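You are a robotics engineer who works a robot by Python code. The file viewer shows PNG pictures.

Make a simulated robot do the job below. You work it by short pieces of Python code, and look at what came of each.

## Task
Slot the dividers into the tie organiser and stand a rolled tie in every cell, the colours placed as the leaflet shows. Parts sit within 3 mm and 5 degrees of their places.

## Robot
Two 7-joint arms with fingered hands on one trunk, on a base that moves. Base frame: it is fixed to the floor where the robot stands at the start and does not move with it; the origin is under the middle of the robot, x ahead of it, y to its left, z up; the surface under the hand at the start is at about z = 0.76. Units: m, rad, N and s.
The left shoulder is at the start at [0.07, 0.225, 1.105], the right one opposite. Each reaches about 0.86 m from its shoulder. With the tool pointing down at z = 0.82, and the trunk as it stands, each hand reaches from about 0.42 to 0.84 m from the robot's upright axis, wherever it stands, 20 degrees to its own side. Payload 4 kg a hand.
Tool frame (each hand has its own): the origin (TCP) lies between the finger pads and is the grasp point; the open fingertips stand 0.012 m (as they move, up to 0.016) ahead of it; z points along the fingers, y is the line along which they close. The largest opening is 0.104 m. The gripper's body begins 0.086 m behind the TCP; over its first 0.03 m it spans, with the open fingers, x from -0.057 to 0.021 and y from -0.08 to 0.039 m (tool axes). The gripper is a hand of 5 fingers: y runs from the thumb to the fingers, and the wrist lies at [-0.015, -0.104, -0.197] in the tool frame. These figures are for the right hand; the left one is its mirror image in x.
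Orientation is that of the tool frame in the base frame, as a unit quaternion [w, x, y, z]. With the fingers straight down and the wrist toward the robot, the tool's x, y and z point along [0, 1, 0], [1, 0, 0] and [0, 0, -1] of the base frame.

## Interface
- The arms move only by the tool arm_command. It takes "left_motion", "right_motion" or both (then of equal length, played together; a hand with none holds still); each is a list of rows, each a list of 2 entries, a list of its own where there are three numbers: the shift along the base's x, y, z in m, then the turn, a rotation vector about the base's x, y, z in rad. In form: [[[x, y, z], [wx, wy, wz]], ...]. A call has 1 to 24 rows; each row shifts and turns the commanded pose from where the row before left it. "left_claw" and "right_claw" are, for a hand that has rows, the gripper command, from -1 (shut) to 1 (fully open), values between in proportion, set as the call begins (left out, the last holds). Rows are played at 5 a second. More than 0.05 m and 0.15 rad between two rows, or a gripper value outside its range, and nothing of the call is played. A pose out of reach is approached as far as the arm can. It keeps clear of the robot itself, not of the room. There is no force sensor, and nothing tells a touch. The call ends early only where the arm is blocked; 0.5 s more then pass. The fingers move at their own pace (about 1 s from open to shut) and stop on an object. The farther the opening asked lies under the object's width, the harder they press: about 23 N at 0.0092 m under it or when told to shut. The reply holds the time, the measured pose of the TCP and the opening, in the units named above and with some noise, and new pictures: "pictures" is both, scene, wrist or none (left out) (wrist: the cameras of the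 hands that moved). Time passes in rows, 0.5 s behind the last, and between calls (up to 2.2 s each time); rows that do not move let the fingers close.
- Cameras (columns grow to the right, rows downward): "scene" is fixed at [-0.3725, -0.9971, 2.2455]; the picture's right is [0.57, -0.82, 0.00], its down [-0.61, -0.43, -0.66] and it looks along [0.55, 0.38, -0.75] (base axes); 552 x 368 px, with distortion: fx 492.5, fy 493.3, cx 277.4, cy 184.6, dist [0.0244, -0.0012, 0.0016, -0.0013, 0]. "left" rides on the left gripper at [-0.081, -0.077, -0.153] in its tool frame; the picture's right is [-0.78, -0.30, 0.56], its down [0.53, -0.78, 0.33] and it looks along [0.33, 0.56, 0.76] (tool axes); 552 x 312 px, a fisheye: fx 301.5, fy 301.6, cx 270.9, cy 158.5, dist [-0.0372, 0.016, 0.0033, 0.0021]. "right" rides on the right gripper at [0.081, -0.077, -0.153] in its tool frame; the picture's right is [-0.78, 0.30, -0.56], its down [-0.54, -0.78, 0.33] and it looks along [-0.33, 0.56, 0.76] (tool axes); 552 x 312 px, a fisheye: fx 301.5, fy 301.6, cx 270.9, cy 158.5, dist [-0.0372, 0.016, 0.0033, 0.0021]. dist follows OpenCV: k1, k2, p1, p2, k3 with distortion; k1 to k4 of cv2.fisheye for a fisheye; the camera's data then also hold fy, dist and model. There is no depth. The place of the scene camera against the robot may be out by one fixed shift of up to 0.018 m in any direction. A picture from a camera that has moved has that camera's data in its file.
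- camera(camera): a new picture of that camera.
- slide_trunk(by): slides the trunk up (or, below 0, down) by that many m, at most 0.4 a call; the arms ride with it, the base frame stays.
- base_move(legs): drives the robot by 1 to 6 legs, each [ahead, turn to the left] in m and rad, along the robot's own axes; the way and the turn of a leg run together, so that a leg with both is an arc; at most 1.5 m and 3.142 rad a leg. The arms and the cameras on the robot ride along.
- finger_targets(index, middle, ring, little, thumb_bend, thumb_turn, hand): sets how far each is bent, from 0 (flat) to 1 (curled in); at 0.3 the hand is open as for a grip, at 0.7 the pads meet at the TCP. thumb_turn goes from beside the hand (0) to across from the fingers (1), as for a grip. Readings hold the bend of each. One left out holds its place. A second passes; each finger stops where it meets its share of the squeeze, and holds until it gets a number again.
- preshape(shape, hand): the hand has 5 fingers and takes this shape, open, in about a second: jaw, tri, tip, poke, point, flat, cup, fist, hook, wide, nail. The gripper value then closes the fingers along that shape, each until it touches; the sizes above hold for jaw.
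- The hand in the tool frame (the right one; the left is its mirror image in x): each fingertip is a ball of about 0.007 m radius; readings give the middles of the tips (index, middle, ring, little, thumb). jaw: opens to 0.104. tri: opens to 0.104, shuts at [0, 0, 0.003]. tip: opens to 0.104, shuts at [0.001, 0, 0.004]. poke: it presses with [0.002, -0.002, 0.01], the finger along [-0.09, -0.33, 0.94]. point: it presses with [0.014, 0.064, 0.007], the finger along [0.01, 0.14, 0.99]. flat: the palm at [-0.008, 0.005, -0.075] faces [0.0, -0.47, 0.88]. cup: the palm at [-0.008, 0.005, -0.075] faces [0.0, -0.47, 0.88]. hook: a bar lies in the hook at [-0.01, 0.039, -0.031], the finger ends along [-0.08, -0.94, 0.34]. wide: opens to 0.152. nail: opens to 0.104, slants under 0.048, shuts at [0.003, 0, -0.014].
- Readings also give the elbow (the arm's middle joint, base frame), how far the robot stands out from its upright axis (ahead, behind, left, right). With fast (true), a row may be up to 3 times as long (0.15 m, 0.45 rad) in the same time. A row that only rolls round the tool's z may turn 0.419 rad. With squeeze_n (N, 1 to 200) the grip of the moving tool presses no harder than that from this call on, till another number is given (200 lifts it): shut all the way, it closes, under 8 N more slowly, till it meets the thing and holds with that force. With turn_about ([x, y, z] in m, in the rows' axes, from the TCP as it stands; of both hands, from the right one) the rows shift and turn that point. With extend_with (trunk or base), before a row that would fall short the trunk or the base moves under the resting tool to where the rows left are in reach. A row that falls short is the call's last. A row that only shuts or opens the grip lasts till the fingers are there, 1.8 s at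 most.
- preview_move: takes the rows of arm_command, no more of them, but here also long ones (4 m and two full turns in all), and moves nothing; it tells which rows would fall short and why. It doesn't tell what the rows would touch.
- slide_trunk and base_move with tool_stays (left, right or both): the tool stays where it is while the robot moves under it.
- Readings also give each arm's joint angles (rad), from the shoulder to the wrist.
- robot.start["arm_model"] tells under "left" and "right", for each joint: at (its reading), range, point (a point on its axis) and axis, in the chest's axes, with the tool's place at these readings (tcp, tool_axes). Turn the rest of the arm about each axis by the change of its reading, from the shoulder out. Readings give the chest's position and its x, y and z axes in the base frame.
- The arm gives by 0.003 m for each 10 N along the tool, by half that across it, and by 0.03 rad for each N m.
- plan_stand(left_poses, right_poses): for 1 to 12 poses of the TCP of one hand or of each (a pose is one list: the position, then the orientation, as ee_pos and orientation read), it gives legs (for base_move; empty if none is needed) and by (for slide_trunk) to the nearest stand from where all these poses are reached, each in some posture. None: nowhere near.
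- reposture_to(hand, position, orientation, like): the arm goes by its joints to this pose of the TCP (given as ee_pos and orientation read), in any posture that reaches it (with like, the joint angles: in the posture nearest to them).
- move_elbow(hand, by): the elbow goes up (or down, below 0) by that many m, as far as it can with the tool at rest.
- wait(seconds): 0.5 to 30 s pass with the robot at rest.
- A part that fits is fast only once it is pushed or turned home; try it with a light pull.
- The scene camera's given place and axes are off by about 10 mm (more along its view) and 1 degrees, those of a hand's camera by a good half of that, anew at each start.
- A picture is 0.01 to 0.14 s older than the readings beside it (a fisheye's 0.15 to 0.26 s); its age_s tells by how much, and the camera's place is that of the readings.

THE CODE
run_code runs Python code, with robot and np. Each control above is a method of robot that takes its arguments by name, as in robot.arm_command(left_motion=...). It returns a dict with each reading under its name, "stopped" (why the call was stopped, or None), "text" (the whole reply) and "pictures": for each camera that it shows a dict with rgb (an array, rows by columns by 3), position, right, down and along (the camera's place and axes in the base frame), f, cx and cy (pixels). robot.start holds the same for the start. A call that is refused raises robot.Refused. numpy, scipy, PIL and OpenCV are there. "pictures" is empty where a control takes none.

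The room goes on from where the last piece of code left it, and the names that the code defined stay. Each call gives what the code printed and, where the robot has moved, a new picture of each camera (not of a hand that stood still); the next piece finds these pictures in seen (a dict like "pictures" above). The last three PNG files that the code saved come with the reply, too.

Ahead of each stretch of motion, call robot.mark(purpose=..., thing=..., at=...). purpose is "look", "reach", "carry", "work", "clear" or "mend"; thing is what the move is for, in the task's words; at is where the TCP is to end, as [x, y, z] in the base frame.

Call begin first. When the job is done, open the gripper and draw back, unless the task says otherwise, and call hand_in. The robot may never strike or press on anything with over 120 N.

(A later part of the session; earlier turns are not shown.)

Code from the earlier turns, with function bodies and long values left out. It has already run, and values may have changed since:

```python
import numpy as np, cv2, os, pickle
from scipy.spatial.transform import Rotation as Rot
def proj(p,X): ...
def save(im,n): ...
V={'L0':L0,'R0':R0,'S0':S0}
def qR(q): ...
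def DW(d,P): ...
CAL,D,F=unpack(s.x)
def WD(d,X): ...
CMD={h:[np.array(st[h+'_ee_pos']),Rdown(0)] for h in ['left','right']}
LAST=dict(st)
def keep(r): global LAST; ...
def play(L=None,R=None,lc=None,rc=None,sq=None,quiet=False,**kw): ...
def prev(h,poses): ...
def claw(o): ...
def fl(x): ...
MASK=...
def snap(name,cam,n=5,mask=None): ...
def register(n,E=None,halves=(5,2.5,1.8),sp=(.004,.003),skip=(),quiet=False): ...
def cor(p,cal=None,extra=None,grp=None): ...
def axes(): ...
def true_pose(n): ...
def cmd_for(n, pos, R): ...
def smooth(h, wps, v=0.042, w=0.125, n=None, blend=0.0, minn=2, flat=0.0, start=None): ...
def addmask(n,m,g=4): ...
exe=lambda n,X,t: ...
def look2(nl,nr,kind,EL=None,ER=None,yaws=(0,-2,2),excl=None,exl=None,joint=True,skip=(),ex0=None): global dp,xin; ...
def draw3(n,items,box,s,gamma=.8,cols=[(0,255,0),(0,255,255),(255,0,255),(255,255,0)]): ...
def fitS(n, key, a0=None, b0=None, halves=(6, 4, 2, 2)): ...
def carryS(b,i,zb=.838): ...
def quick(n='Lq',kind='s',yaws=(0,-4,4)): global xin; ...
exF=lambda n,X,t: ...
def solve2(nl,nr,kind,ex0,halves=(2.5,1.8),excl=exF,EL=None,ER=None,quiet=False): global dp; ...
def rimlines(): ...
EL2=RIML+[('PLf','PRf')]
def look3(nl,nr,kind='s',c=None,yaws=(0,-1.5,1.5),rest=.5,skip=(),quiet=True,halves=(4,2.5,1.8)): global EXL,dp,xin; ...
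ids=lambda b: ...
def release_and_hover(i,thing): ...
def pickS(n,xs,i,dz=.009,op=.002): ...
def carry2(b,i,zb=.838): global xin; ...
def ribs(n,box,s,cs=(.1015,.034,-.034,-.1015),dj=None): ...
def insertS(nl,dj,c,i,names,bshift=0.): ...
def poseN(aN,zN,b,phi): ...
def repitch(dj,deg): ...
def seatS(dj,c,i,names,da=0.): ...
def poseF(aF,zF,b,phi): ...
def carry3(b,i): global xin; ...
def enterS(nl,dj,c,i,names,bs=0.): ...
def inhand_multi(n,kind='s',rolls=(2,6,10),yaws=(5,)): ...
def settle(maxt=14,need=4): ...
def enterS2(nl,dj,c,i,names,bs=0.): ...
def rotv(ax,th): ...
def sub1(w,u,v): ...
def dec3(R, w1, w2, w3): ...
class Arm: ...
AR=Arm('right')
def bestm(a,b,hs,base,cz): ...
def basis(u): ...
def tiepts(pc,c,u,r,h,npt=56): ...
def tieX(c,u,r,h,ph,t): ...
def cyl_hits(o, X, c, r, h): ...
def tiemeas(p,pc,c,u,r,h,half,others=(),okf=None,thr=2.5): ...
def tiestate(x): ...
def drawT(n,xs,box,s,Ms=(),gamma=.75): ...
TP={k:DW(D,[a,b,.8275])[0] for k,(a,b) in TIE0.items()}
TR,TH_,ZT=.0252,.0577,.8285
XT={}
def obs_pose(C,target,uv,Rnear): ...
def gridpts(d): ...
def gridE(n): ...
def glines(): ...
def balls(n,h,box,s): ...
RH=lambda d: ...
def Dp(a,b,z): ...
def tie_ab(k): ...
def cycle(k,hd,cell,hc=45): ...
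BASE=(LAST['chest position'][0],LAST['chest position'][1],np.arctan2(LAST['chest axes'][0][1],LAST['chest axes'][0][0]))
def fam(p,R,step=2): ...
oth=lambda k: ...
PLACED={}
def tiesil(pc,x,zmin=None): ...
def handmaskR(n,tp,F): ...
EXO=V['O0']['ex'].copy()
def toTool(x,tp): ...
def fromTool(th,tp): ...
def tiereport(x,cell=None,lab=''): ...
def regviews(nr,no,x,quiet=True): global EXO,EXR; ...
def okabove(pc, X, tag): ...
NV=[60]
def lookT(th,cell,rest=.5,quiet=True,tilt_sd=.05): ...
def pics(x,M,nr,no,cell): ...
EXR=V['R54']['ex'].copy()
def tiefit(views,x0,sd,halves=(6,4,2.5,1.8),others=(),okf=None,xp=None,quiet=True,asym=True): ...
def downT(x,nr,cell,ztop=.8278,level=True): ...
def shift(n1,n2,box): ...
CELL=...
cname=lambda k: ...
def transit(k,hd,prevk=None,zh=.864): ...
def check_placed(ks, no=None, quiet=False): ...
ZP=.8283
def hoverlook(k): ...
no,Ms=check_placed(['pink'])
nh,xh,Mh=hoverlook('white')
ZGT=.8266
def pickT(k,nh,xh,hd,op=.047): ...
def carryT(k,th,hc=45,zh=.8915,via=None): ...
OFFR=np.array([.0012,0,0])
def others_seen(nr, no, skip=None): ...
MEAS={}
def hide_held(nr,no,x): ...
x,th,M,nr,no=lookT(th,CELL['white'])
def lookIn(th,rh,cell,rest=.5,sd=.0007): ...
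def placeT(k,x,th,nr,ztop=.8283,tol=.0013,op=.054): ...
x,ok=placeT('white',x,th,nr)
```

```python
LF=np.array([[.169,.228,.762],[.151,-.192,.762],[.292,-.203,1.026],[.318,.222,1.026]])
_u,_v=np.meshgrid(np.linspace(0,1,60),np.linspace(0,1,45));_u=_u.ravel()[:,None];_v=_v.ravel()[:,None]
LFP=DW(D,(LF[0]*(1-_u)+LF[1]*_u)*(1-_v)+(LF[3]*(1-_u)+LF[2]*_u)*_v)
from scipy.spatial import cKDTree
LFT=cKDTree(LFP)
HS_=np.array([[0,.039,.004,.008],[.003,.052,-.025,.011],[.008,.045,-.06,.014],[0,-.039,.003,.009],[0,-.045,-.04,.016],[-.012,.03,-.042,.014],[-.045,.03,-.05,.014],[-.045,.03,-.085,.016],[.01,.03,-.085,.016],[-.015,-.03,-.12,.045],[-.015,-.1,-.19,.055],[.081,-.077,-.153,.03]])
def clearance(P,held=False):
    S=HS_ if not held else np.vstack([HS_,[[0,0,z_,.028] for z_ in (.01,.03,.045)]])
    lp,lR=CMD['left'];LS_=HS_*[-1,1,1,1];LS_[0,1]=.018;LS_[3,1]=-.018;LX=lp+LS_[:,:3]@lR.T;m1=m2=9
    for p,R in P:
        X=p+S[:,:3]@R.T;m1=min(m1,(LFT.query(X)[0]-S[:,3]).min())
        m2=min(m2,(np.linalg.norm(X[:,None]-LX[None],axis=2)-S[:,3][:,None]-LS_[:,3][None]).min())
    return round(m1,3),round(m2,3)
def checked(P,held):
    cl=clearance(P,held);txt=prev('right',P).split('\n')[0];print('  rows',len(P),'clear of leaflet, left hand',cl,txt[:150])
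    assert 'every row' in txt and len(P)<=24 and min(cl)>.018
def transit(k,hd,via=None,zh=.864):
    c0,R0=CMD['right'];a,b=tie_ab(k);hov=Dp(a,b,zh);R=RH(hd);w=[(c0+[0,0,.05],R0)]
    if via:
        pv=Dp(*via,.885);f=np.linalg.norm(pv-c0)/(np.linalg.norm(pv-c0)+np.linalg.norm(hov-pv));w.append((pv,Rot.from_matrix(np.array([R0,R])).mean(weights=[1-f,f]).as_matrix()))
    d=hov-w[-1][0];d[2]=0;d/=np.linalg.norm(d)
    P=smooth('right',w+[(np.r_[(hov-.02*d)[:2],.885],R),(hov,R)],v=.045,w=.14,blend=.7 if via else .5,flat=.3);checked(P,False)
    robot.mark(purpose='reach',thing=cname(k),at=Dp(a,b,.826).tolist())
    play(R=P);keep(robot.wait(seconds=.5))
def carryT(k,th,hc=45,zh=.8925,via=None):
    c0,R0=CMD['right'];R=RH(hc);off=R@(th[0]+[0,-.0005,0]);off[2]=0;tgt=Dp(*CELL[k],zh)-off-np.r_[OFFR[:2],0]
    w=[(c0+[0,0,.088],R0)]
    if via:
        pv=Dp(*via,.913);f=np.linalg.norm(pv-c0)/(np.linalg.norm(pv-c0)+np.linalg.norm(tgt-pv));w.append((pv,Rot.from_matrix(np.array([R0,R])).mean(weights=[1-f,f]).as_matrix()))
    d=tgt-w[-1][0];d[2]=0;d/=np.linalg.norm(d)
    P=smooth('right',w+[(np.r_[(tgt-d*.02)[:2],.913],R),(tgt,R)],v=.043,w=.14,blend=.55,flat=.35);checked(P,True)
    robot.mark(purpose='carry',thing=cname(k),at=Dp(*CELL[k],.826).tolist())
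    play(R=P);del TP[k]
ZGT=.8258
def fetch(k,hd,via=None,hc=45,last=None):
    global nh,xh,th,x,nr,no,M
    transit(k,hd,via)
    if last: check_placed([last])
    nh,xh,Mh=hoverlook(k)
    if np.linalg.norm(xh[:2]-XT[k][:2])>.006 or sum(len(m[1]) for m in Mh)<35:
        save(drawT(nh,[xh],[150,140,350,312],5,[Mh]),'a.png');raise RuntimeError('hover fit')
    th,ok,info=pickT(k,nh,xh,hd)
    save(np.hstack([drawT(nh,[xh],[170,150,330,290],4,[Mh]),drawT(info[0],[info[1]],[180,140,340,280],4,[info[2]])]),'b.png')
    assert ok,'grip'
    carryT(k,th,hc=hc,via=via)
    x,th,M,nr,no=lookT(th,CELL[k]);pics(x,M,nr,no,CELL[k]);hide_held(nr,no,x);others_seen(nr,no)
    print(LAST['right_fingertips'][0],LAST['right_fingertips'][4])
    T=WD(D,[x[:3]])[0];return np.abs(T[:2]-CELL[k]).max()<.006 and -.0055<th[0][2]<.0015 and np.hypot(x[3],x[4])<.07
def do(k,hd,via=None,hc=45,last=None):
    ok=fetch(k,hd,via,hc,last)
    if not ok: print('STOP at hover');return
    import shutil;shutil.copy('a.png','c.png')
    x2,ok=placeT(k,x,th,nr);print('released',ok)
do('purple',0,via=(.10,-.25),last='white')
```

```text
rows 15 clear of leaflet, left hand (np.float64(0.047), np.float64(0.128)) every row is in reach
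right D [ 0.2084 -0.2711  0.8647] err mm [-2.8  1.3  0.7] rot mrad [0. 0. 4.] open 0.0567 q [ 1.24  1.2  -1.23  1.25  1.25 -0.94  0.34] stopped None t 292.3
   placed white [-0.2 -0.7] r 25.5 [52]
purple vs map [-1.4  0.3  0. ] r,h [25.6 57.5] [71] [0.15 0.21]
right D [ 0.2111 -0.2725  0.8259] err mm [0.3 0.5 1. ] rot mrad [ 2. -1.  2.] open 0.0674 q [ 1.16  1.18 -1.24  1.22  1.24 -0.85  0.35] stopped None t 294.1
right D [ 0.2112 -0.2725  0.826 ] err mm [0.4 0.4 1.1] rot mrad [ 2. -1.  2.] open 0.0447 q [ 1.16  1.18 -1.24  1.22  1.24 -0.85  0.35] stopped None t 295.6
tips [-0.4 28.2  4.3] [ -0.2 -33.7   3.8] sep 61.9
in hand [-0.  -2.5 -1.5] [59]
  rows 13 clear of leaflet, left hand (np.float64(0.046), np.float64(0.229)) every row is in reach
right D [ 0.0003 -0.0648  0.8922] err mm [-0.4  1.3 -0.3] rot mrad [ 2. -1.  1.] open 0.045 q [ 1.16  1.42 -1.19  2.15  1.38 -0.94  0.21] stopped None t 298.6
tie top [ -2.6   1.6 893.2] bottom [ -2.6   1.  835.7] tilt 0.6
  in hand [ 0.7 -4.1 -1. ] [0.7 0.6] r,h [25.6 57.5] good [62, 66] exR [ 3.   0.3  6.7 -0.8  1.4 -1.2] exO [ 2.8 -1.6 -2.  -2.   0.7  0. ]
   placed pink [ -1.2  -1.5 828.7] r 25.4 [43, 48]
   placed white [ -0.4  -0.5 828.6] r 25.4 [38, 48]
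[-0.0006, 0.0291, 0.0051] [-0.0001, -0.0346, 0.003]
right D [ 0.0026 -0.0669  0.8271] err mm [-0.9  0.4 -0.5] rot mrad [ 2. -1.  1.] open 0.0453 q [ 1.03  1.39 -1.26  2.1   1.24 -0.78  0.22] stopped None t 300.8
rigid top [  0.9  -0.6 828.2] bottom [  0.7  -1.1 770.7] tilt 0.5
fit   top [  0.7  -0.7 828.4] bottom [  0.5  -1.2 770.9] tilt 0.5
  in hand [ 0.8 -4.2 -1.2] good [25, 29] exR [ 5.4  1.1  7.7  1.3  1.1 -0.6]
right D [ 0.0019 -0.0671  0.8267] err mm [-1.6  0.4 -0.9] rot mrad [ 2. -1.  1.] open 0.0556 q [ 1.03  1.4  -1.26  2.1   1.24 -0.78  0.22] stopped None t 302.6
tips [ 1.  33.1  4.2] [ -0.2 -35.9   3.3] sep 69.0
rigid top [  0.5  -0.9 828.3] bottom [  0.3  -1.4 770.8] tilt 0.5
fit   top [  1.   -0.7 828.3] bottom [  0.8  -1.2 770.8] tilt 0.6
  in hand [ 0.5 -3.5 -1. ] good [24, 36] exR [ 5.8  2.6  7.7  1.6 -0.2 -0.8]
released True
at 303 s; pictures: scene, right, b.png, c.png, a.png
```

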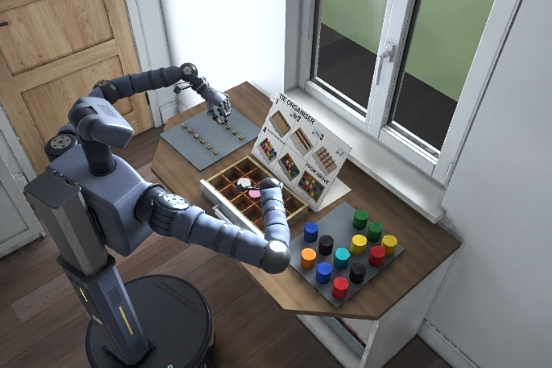

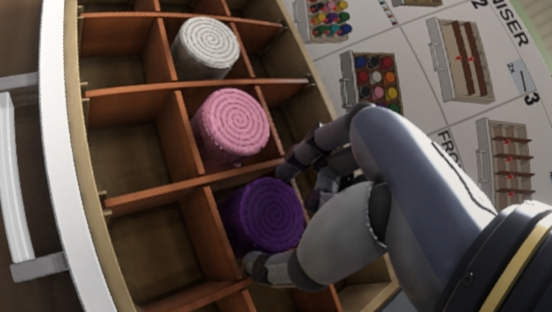

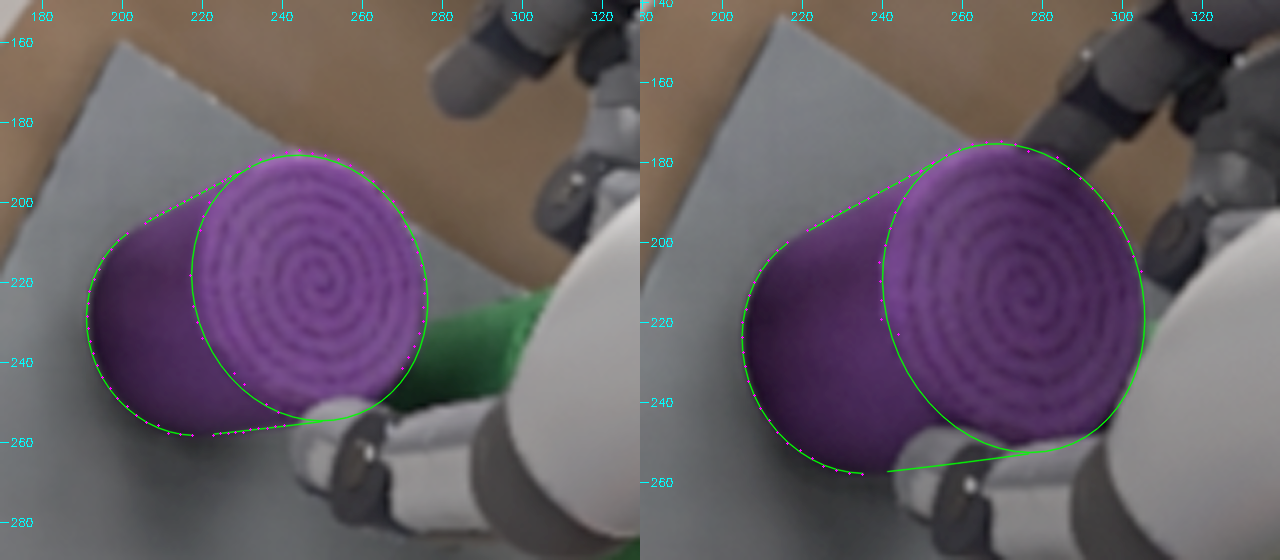

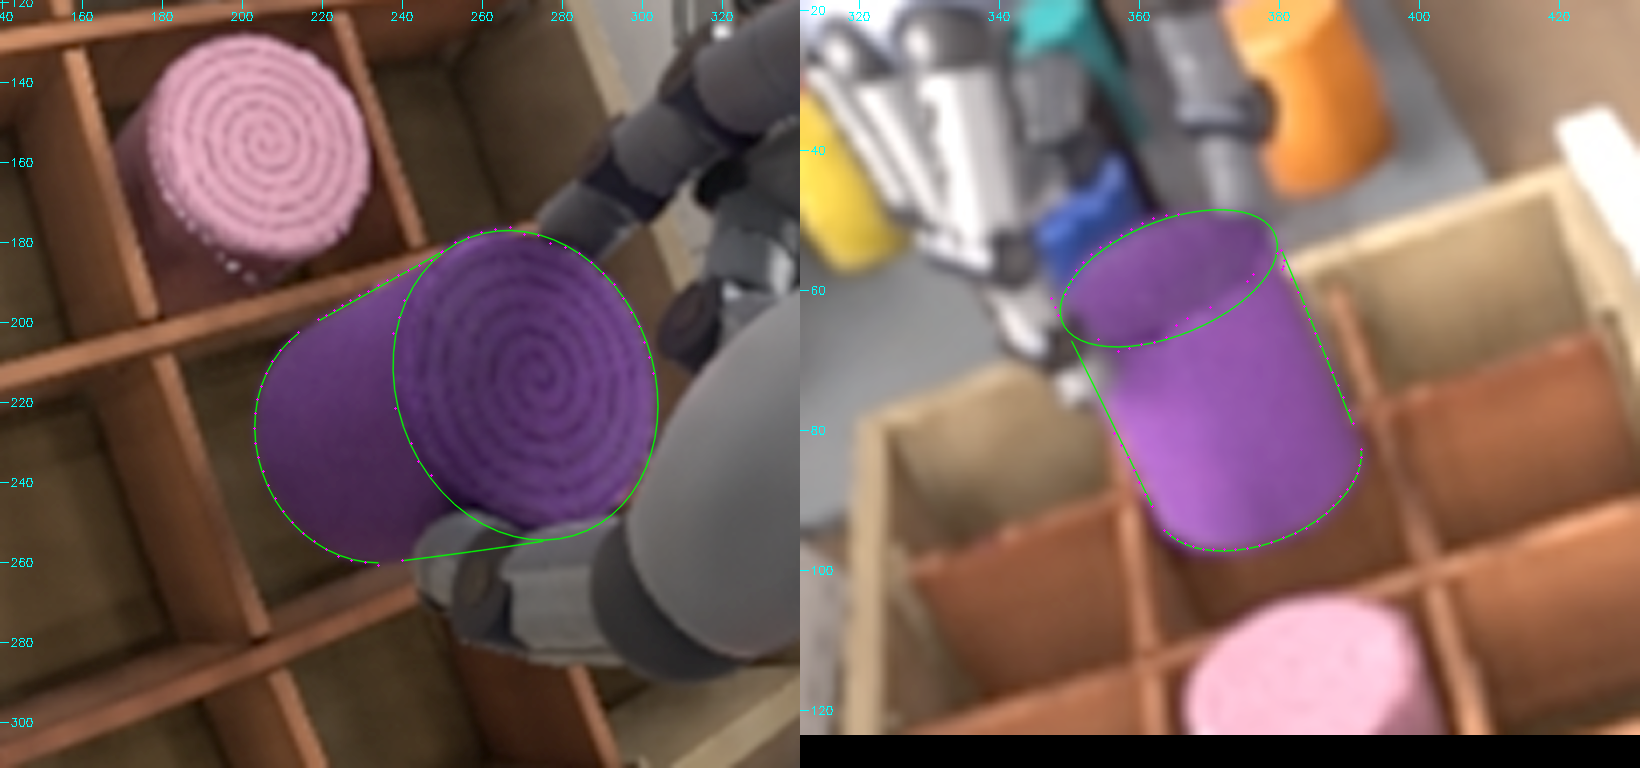

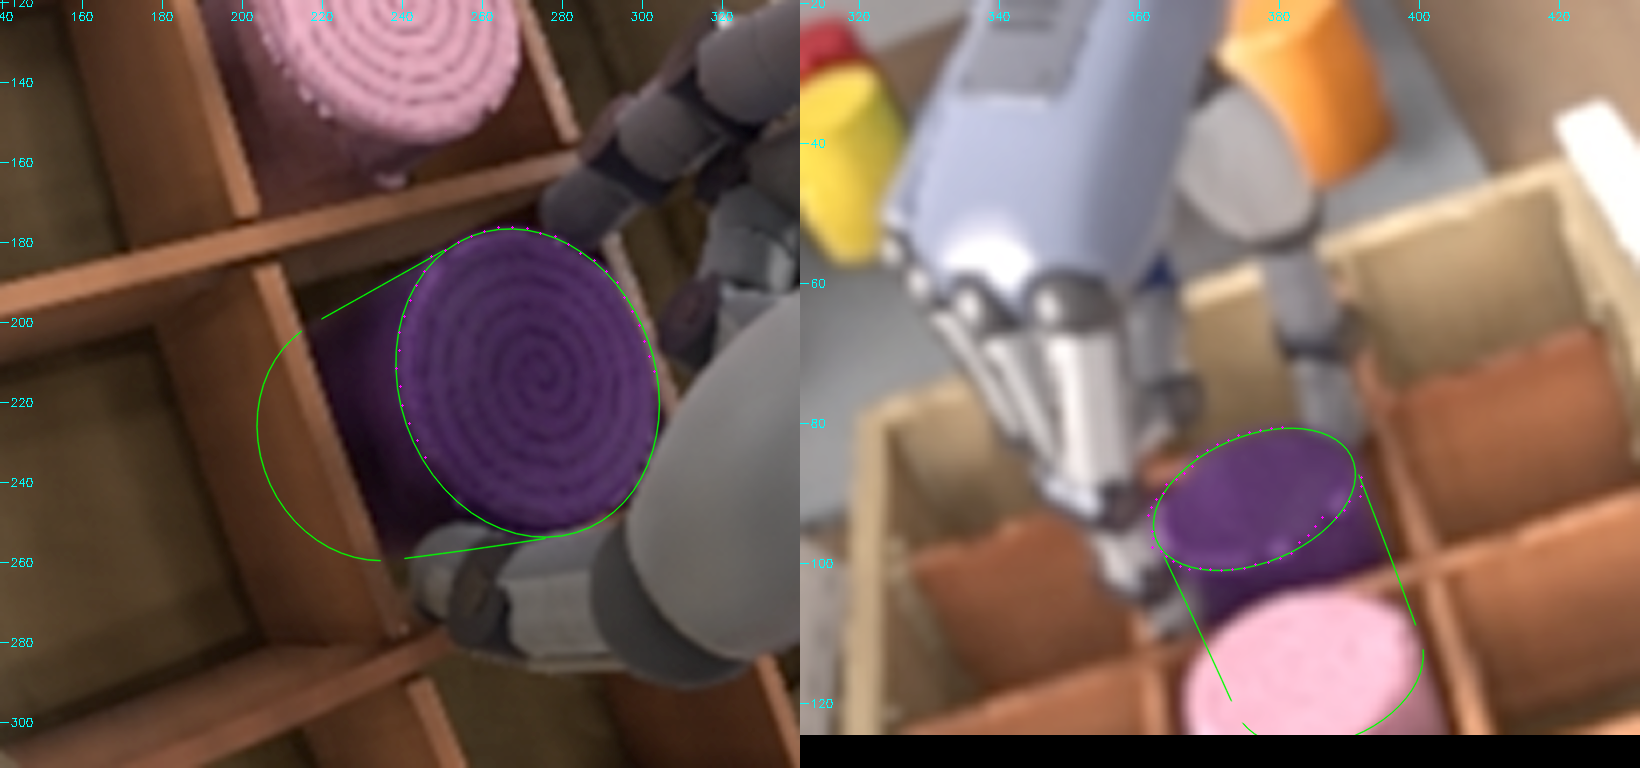

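```python
def heads(k,rest=None):
    a,b=tie_ab(k);O=np.array([tie_ab(j) for j in (rest if rest is not None else TP) if j!=k]+[[9,9]]);out=[]
    for hd in (-45,-30,-15,0,15,30,45):
        d=np.array([np.cos(np.radians(hd)),np.sin(np.radians(hd))])
        cl=min(np.linalg.norm(O-([a,b]+s*d),axis=1).min()-.028-r_ for s,r_ in ((.042,.008),(-.043,.010)))
        mg=min(AR.best(Dp(a,b,z),RH(hd),BASE,1.107,sign=(1,-1))[0] for z in (.826,.915));out.append('%d:%.0fmm/%.2f'%(hd,cl*1000,mg))
    print(k,' '.join(out))
order=['red2','yellow2','green2','orange','blue1','black1','teal','blue2','red1','black2','yellow1','green1']
for i,k in enumerate(order): heads(k,order[i:])
```

```text
red2 -45:10mm/0.89 -30:4mm/1.00 -15:-5mm/0.93 0:-10mm/0.77 15:-8mm/0.49 30:-0mm/-1.00 45:10mm/-1.00
yellow2 -45:17mm/0.56 -30:28mm/0.53 -15:34mm/0.35 0:43mm/-1.00 15:32mm/-1.00 30:21mm/-1.00 45:11mm/-1.00
green2 -45:17mm/0.85 -30:15mm/0.86 -15:8mm/0.79 0:6mm/0.64 15:9mm/0.29 30:16mm/-1.00 45:14mm/-1.00
orange -45:20mm/0.30 -30:19mm/0.31 -15:12mm/0.36 0:10mm/0.43 15:13mm/0.52 30:20mm/0.57 45:17mm/0.62
blue1 -45:19mm/0.48 -30:30mm/0.46 -15:41mm/0.47 0:49mm/0.52 15:38mm/0.60 30:27mm/0.70 45:16mm/0.82
black1 -45:19mm/0.59 -30:30mm/0.59 -15:41mm/0.62 0:49mm/0.69 15:39mm/0.78 30:28mm/0.83 45:17mm/0.80
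teal -45:20mm/0.75 -30:18mm/0.77 -15:10mm/0.77 0:8mm/0.76 15:11mm/0.79 30:18mm/0.79 45:16mm/0.74
blue2 -45:19mm/0.48 -30:30mm/0.51 -15:41mm/0.50 0:49mm/0.52 15:39mm/0.52 30:28mm/0.58 45:17mm/0.64
red1 -45:29mm/0.56 -30:19mm/0.52 -15:12mm/0.53 0:10mm/0.53 15:12mm/0.58 30:20mm/0.65 45:29mm/0.54
black2 -45:85mm/0.82 -30:74mm/0.78 -15:63mm/0.77 0:53mm/0.79 15:45mm/0.83 30:40mm/0.77 45:39mm/0.60
yellow1 -45:82mm/0.76 -30:71mm/0.90 -15:61mm/1.00 0:51mm/1.02 15:43mm/1.01 30:38mm/0.85 45:38mm/0.58
green1 -45:12783mm/0.79 -30:12776mm/0.89 -15:12766mm/1.00 0:12757mm/0.94 15:12750mm/0.78 30:12746mm/0.52 45:12744mm/-1.00
at 303 s; pictures: none, as the robot has not moved
```

```python
do('red2',-45,via=None,last='purple')
```

```text
rows 17 clear of leaflet, left hand (np.float64(0.098), np.float64(0.242)) every row is in reach
right D [ 0.1385 -0.4897  0.8642] err mm [-2.1  1.   0.2] rot mrad [6. 2. 4.] open 0.0546 q [ 1.22  1.4  -1.27  1.1   1.07 -1.04  0.87] stopped None t 306.4
   placed purple [ 1.4 -1.3] r 25.4 [56]
red2 vs map [-0.5 -0.9  0. ] r,h [25.7 57.5] [77] [0.11 0.18]
right D [ 0.14   -0.4935  0.8229] err mm [-1.1 -2.1 -0.2] rot mrad [ 1. -5. -5.] open 0.0639 q [ 1.13  1.38 -1.3   1.07  1.06 -0.94  0.93] stopped None t 308.4
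right D [ 0.1394 -0.4932  0.8228] err mm [-1.6 -1.6 -0.3] rot mrad [ 1. -5. -5.] open 0.0451 q [ 1.13  1.38 -1.3   1.07  1.06 -0.94  0.93] stopped None t 309.9
tips [-0.4 28.5  4.5] [  0.9 -33.3   2.5] sep 61.8
in hand [ 1.5 -2.  -3.9] [54]
  rows 22 clear of leaflet, left hand (np.float64(0.061), np.float64(0.047)) every row is in reach
right D [0.0696 0.1367 0.8949] err mm [0.1 0.8 2.4] rot mrad [-3. -1. -0.] open 0.0454 q [ 1.34  0.74 -1.3   1.79  1.11 -1.15  0.52] stopped None t 314.8
tie top [ -1.1   1.7 896.6] bottom [ -0.4   0.1 839.2] tilt 1.7
  in hand [ 1.9 -2.4 -2.9] [1.4 0.6] r,h [25.3 57.4] good [51, 72] exR [ 1.  -1.3  3.9  0.4  1.2  0.9] exO [ 2.3 -0.8 -3.  -1.5  0.7 -0.3]
[0.0003, 0.0294, 0.0047] [0.0004, -0.034, 0.003]
right D [0.0714 0.1341 0.8246] err mm [ 0.6 -0.4  0.4] rot mrad [-3. -3. -3.] open 0.0452 q [ 1.21  0.75 -1.35  1.76  1.01 -0.99  0.53] stopped None t 317.0
rigid top [ -0.8  -0.2 827. ] bottom [ -0.6   0.  769.5] tilt 0.3
fit   top [ -0.4  -0.2 827.7] bottom [ -0.2  -0.  770.3] tilt 0.3
  in hand [ 1.5 -2.1 -3.7] good [25, 37] exR [ 0.9 -0.2  4.3  0.5  0.1 -0.6]
right D [0.07   0.1347 0.8247] err mm [-0.6  0.5  0.5] rot mrad [-3. -3. -3.] open 0.0521 q [ 1.21  0.75 -1.35  1.76  1.01 -0.99  0.53] stopped None t 319.0
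tips [ 1.  32.   4.7] [  0.5 -35.8   4.1] sep 67.8
rigid top [ -0.7   0.4 826.5] bottom [ -0.6   0.5 769. ] tilt 0.2
fit   top [  0.1   0.3 827.5] bottom [  0.2   0.4 770. ] tilt 0.2
  in hand [ 1.2 -1.9 -3.9] good [24, 41] exR [ 2.2 -0.3  4.1 -0.8  0.1 -1. ]
released True
at 319 s; pictures: scene, right, b.png, c.png, a.png
```

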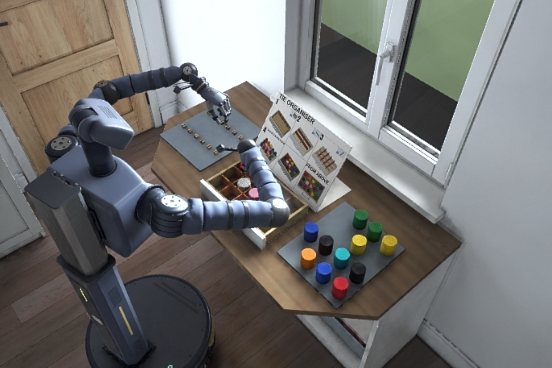

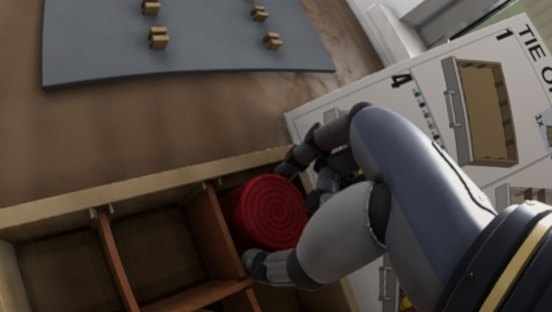

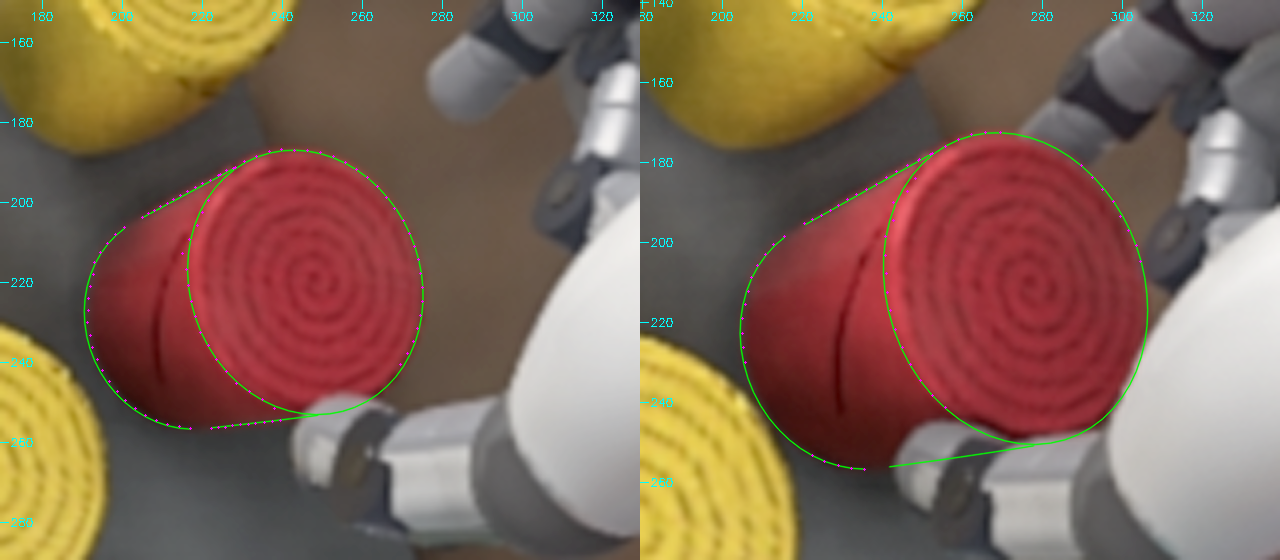

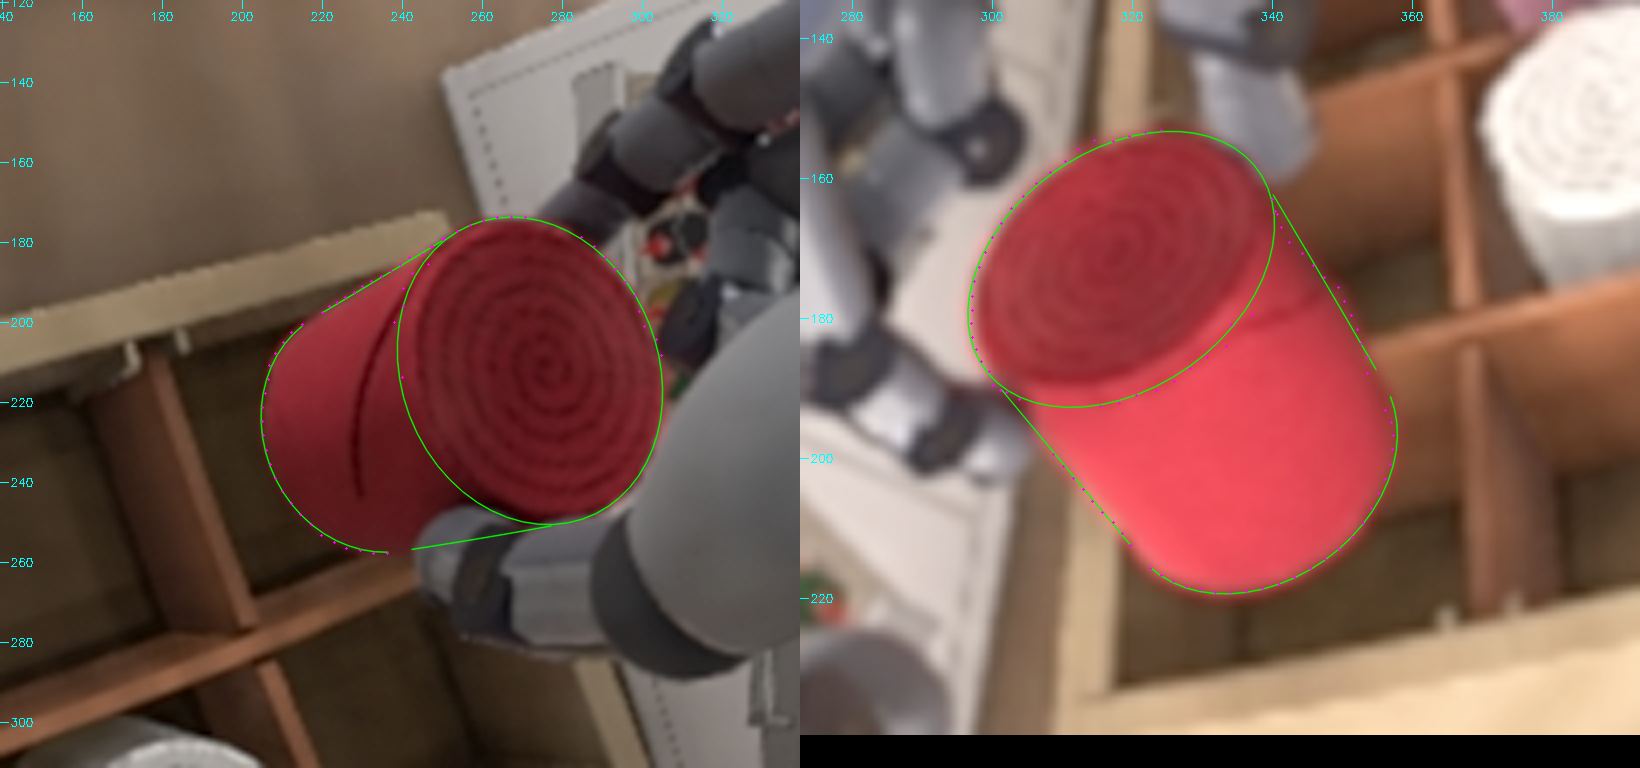

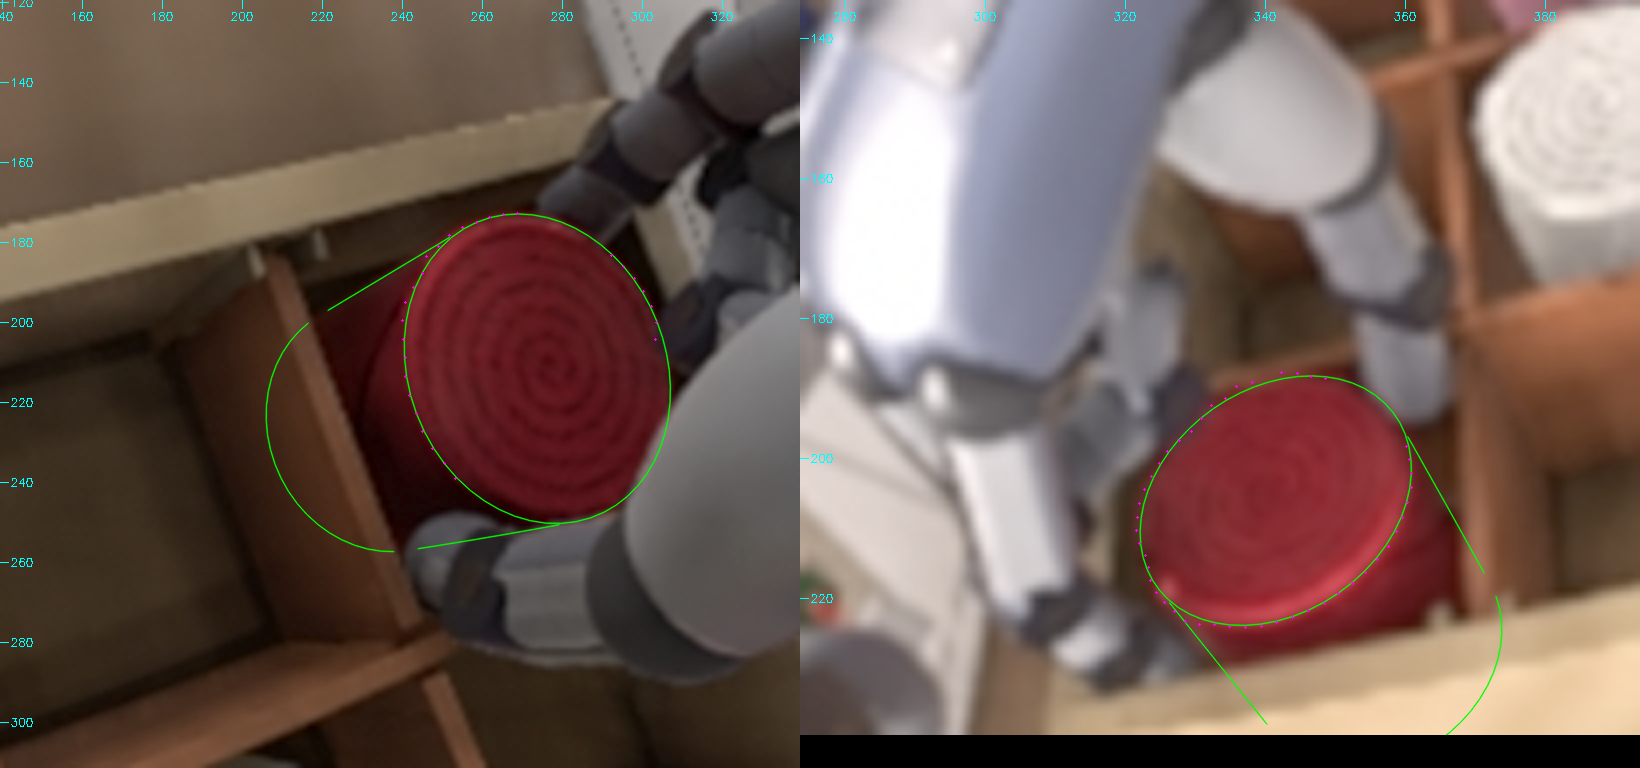

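```python
def hoverlook(k):
    NV[0]+=1;n='R%d'%NV[0];snap(n,'right',n=5,mask='Rg');V[n]['tmask']=MASK['Rg'];V[n]['ex']=np.zeros(6)
    dz=true_pose(n)[0][2]-V[n]['cmd'][0][2];V[n]['ex'][5]=.0005-.6*dz   # the height reading is noisy: lean on the commanded height
    x,M,g,cv_=tiefit([n],XT[k],[.01,.01,1e-4,1e-4,1e-4,.0003,.0004],others=oth(k),halves=(6,4,2.5,1.8))
    print(k,'vs map',((WD(D,[x[:3]])[0]-WD(D,[XT[k][:3]])[0])*1000).round(1),'r,h',(x[5:]*1000).round(1),g,'dz',round(dz*1000,1))
    return n,x,M
do('yellow2',-30,via=None,last='red2')
```

```text
rows 21 clear of leaflet, left hand (np.float64(0.019), np.float64(0.068)) every row is in reach
right D [ 0.2084 -0.4869  0.8654] err mm [0.  0.  1.4] rot mrad [ 2. -4.  6.] open 0.055 q [ 1.29  1.13 -1.16  0.62  1.22 -0.93  0.28] stopped None t 323.7
   placed red2 [0.1 0.4] r 25.4 [46]
yellow2 vs map [-1.6 -2.   0. ] r,h [25.7 57.5] [77] dz 2.0
right D [ 0.2053 -0.4847  0.824 ] err mm [-1.2  1.6 -0.5] rot mrad [ 0. -4. -2.] open 0.0628 q [ 1.2   1.12 -1.15  0.6   1.23 -0.86  0.3 ] stopped None t 325.5
right D [ 0.2053 -0.4849  0.8242] err mm [-1.2  1.4 -0.3] rot mrad [ 0. -4. -2.] open 0.0469 q [ 1.2   1.12 -1.15  0.6   1.23 -0.86  0.3 ] stopped None t 326.8
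tips [ 0.2 29.8  3.5] [  0.4 -32.2   3.5] sep 62.0
in hand [-1.3 -1.8 -3.1] [51]
  rows 18 clear of leaflet, left hand (np.float64(0.045), np.float64(0.162)) every row is in reach
right D [0.0669 0.0021 0.8943] err mm [-0.7  0.   1.8] rot mrad [0. 4. 1.] open 0.0465 q [ 1.28  1.11 -1.26  1.9   1.31 -1.03  0.26] stopped None t 330.8
tie top [  0.4  -0.5 893.9] bottom [ -0.9   1.1 836.2] tilt 2.0
  in hand [-2.4 -1.8 -1.4] [-1.7 -0.3] r,h [25.8 57.7] good [60, 68] exR [ 3.6 -0.   5.8 -0.   0.4 -1.1] exO [ 4.2 -0.6 -1.6 -1.8  0.7  0.7]
   placed pink [ -1.1  -1.4 828.7] r 25.4 [50, 49]
   placed white [ -0.2  -0.5 828.5] r 25.5 [47, 48]
   placed red2 [ -0.    0.7 828.4] r 25.4 [45, 50]
[0.0001, 0.0309, 0.0038] [-0.0007, -0.0332, 0.0036]
right D [ 0.0664 -0.0001  0.8255] err mm [-1.4 -2.6 -1.3] rot mrad [2. 2. 1.] open 0.0465 q [ 1.16  1.1  -1.31  1.89  1.15 -0.92  0.3 ] stopped None t 333.0
rigid top [ -0.1  -1.2 828.5] bottom [ -0.1  -1.4 770.7] tilt 0.2
fit   top [  0.1  -1.  828.3] bottom [  0.1  -1.2 770.6] tilt 0.2
  in hand [-2.4 -1.5 -1.3] good [24, 41] exR [ 0.2  3.9  4.9  0.1  1.9 -0.1]
right D [0.0664 0.0004 0.8269] err mm [-1.3 -2.1  0.1] rot mrad [-1.  2. -3.] open 0.0506 q [ 1.16  1.1  -1.31  1.89  1.15 -0.92  0.3 ] stopped None t 334.8
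tips [ 0.3 32.3  4.1] [ -0.2 -34.5   2.8] sep 66.8
rigid top [ -0.2  -1.8 828.7] bottom [ -0.3  -2.1 771. ] tilt 0.3
fit   top [  0.1  -1.3 828.2] bottom [  0.1  -1.6 770.5] tilt 0.3
  in hand [-2.3 -1.1 -1. ] good [21, 37] exR [ 1.   3.7  5.4 -0.3  0.4 -0.3]
released True
at 335 s; pictures: scene, right, b.png, c.png, a.png
```

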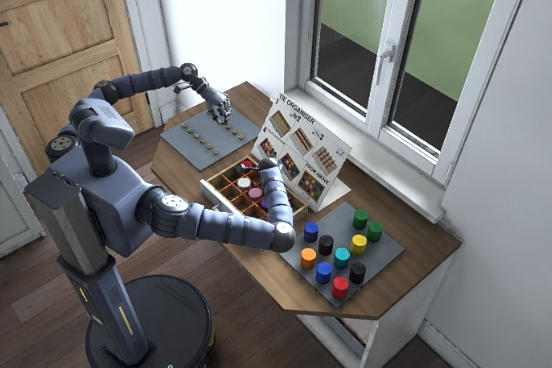

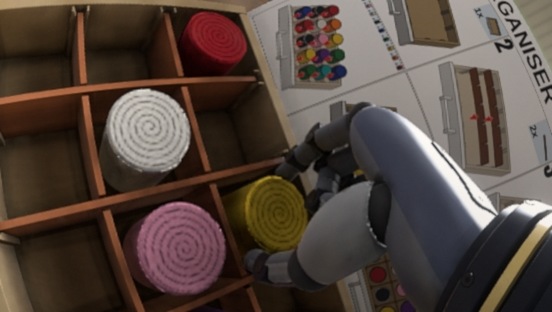

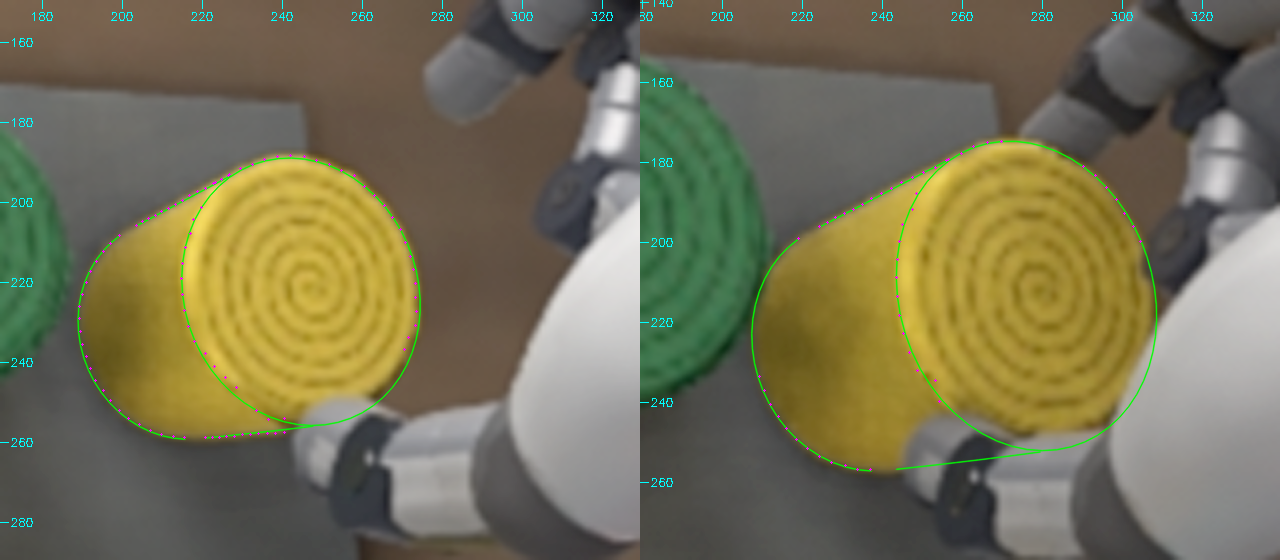

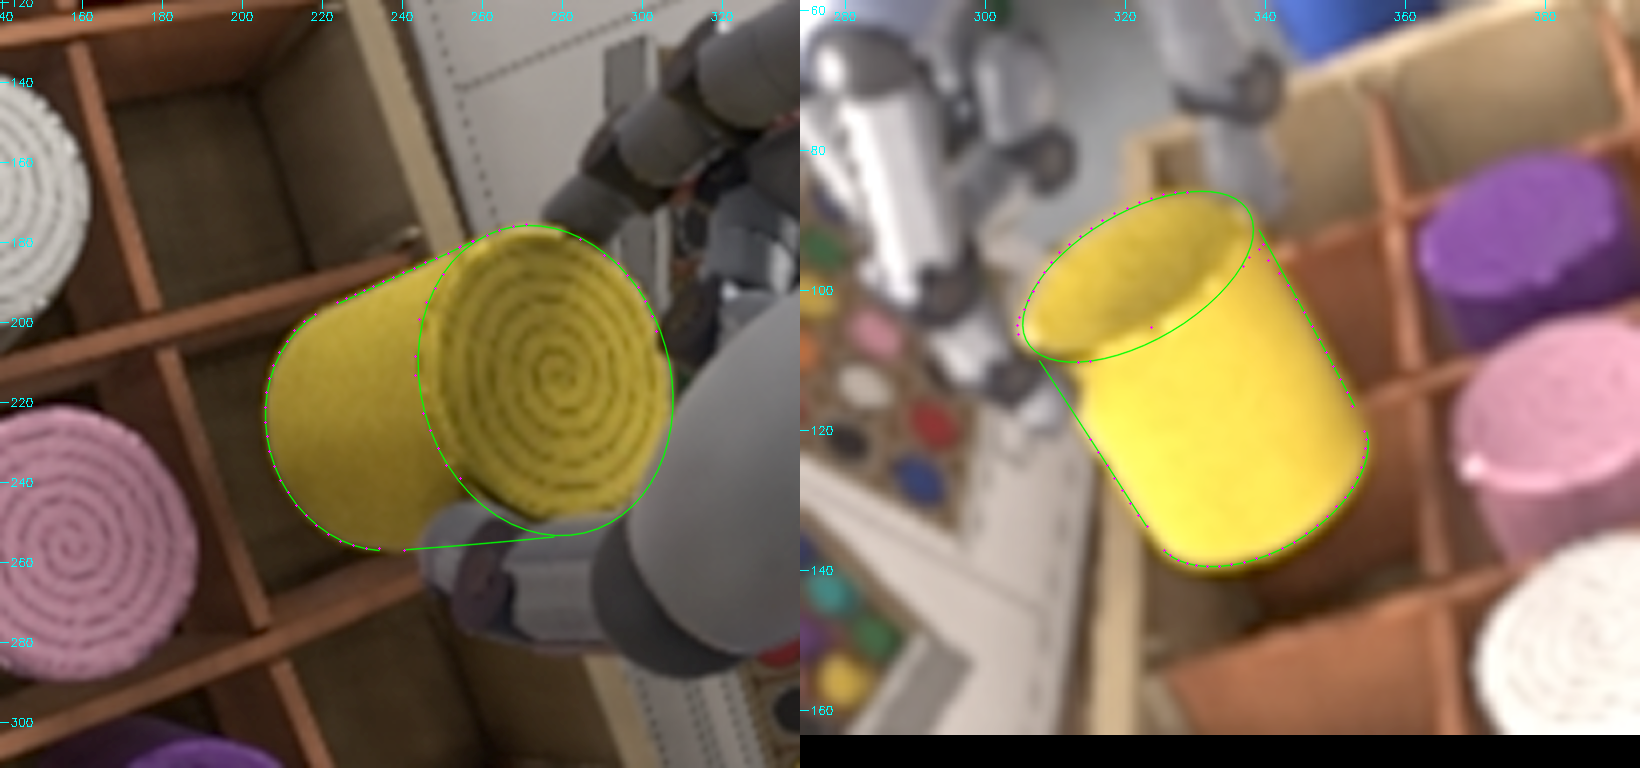

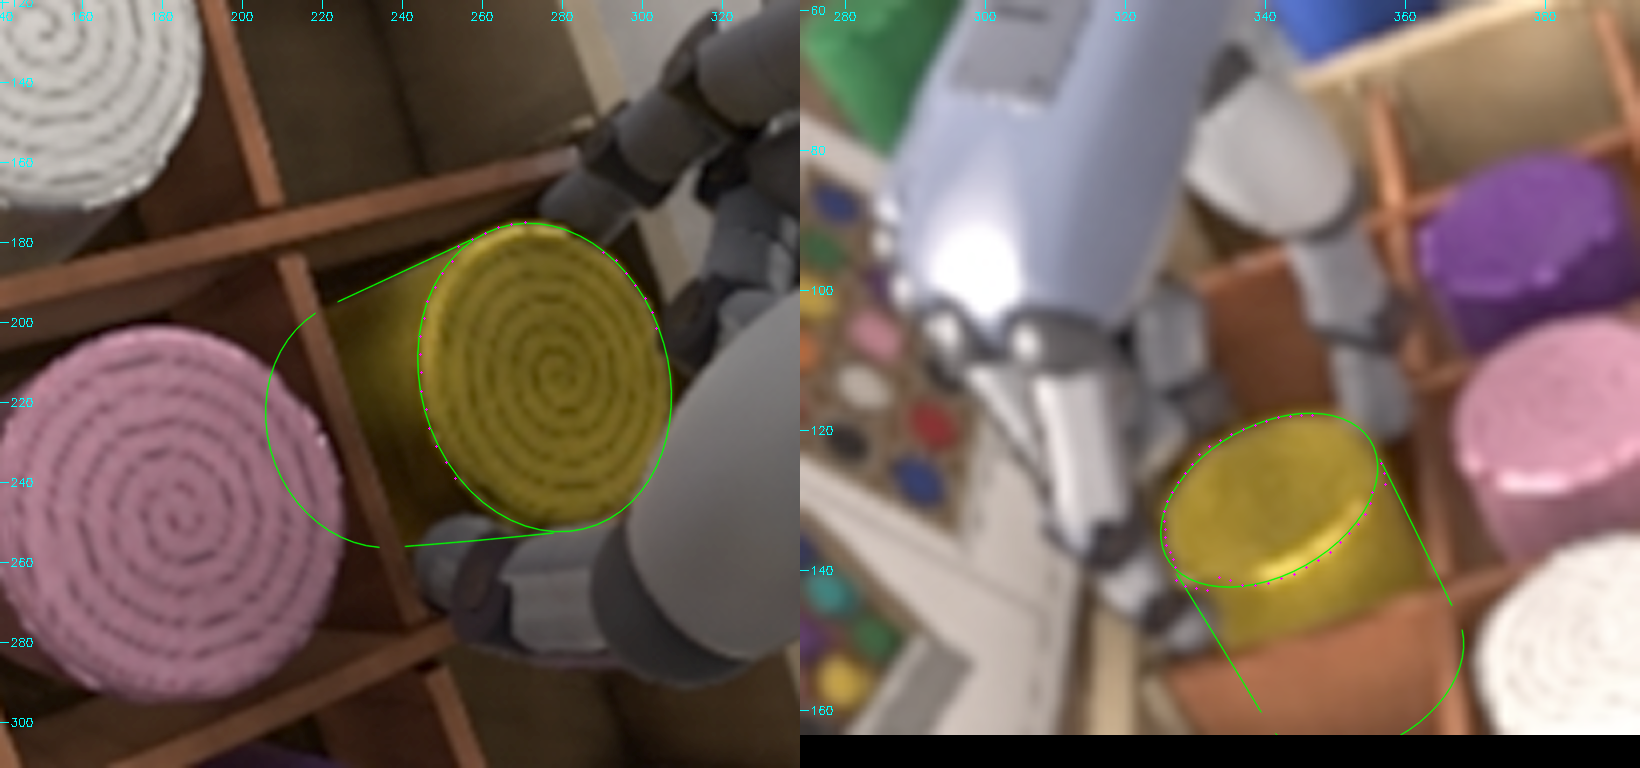

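```python
print(heads('green2'))
```

```text
green2 -45:17mm/0.85 -30:15mm/0.86 -15:8mm/0.79 0:6mm/0.64 15:9mm/0.29 30:16mm/-1.00 45:14mm/-1.00
None
at 335 s; pictures: none, as the robot has not moved
```

```python
do('green2',-30,via=(.10,-.25),last='yellow2')
```

```text
rows 15 clear of leaflet, left hand (np.float64(0.063), np.float64(0.174)) every row is in reach
right D [ 0.213  -0.4171  0.866 ] err mm [-2.3  0.1  2. ] rot mrad [ 1.  3. -4.] open 0.0542 q [ 1.24  1.18 -1.18  0.92  1.08 -1.    0.6 ] stopped None t 338.3
   placed yellow2 [-0.1 -1.7] r 25.5 [49]
green2 vs map [-0.1  1.2 -0. ] r,h [25.2 57.6] [87] dz 2.6
right D [ 0.216  -0.4132  0.8252] err mm [-0.3  0.4  0.9] rot mrad [ 1.  2. -7.] open 0.0628 q [ 1.16  1.14 -1.18  0.89  1.08 -0.92  0.63] stopped None t 340.2
right D [ 0.2162 -0.4134  0.8248] err mm [-0.1  0.2  0.5] rot mrad [2. 5. 3.] open 0.0457 q [ 1.16  1.14 -1.18  0.89  1.08 -0.92  0.61] stopped None t 341.5
tips [-0.7 28.5  4. ] [ -0.1 -31.5   3.5] sep 60.0
in hand [-2.2 -0.9 -2.8] [50]
  rows 16 clear of leaflet, left hand (np.float64(0.075), np.float64(0.227)) every row is in reach
right D [ 0.0634 -0.0651  0.894 ] err mm [-2.7  1.1  1.5] rot mrad [ 4. -0. -3.] open 0.0468 q [ 1.21  1.28 -1.2   1.9   1.44 -0.98  0.08] stopped None t 345.1
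tie top [ -2.    0.4 896.1] bottom [ -2.2   3.  838.6] tilt 2.6
  in hand [-2.1 -3.  -4. ] [-1.5 -1.2] r,h [25.2 57.6] good [46, 68] exR [ 4.9 -1.2  7.6  0.5  0.7 -2.7] exO [ 3.7 -1.3 -1.9 -1.9  0.5  0.3]
   placed pink [ -0.9  -1.6 828.7] r 25.4 [47, 46]
   placed white [ -0.2  -0.6 828.6] r 25.4 [39, 48]
   placed purple [  0.8  -0.4 828.6] r 25.3 [41, 53]
   placed red2 [ -0.3   0.7 828.6] r 25.3 [49, 51]
   placed yellow2 [ -0.7  -1.  828.8] r 25.4 [42, 51]
[-0.0002, 0.0296, 0.0044] [0.0001, -0.033, 0.0038]
right D [ 0.0683 -0.0673  0.8247] err mm [-0.2 -1.1  0.1] rot mrad [-3.  0. -3.] open 0.0465 q [ 1.15  1.24 -1.31  1.87  1.31 -0.86  0.1 ] stopped None t 347.5
rigid top [ -0.1  -1.8 829.4] bottom [ -0.1  -2.3 771.8] tilt 0.5
fit   top [ -0.3  -1.7 829.1] bottom [ -0.3  -2.2 771.5] tilt 0.5
  in hand [-1.8 -3.  -3.7] good [16, 35] exR [ 4.6  1.8  5.5 -0.4  1.2 -1.8]
right D [ 0.0683 -0.0661  0.8238] err mm [-0.6 -1.9  0. ] rot mrad [-4. -6. -0.] open 0.0461 q [ 1.15  1.24 -1.31  1.87  1.3  -0.86  0.1 ] stopped None t 348.4
  nudged [0.3 2.  0. ] -0.8
right D [ 0.0667 -0.066   0.8251] err mm [-2.1 -1.4  1.3] rot mrad [-4. -6.  2.] open 0.0501 q [ 1.14  1.24 -1.31  1.87  1.3  -0.86  0.1 ] stopped None t 350.1
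tips [ 0.7 29.   3.7] [ -0.8 -37.3   2.2] sep 66.3
rigid top [ -0.5  -0.4 829.1] bottom [ -0.4  -0.9 771.5] tilt 0.5
fit   top [ -1.   -1.9 828.3] bottom [ -1.   -2.4 770.6] tilt 0.5
  in hand [-2.7 -4.4 -3.1] good [26, 37] exR [ 6.2  2.2  4.6 -0.8  1.7 -0.2]
released True
at 350 s; pictures: scene, right, b.png, c.png, a.png
```

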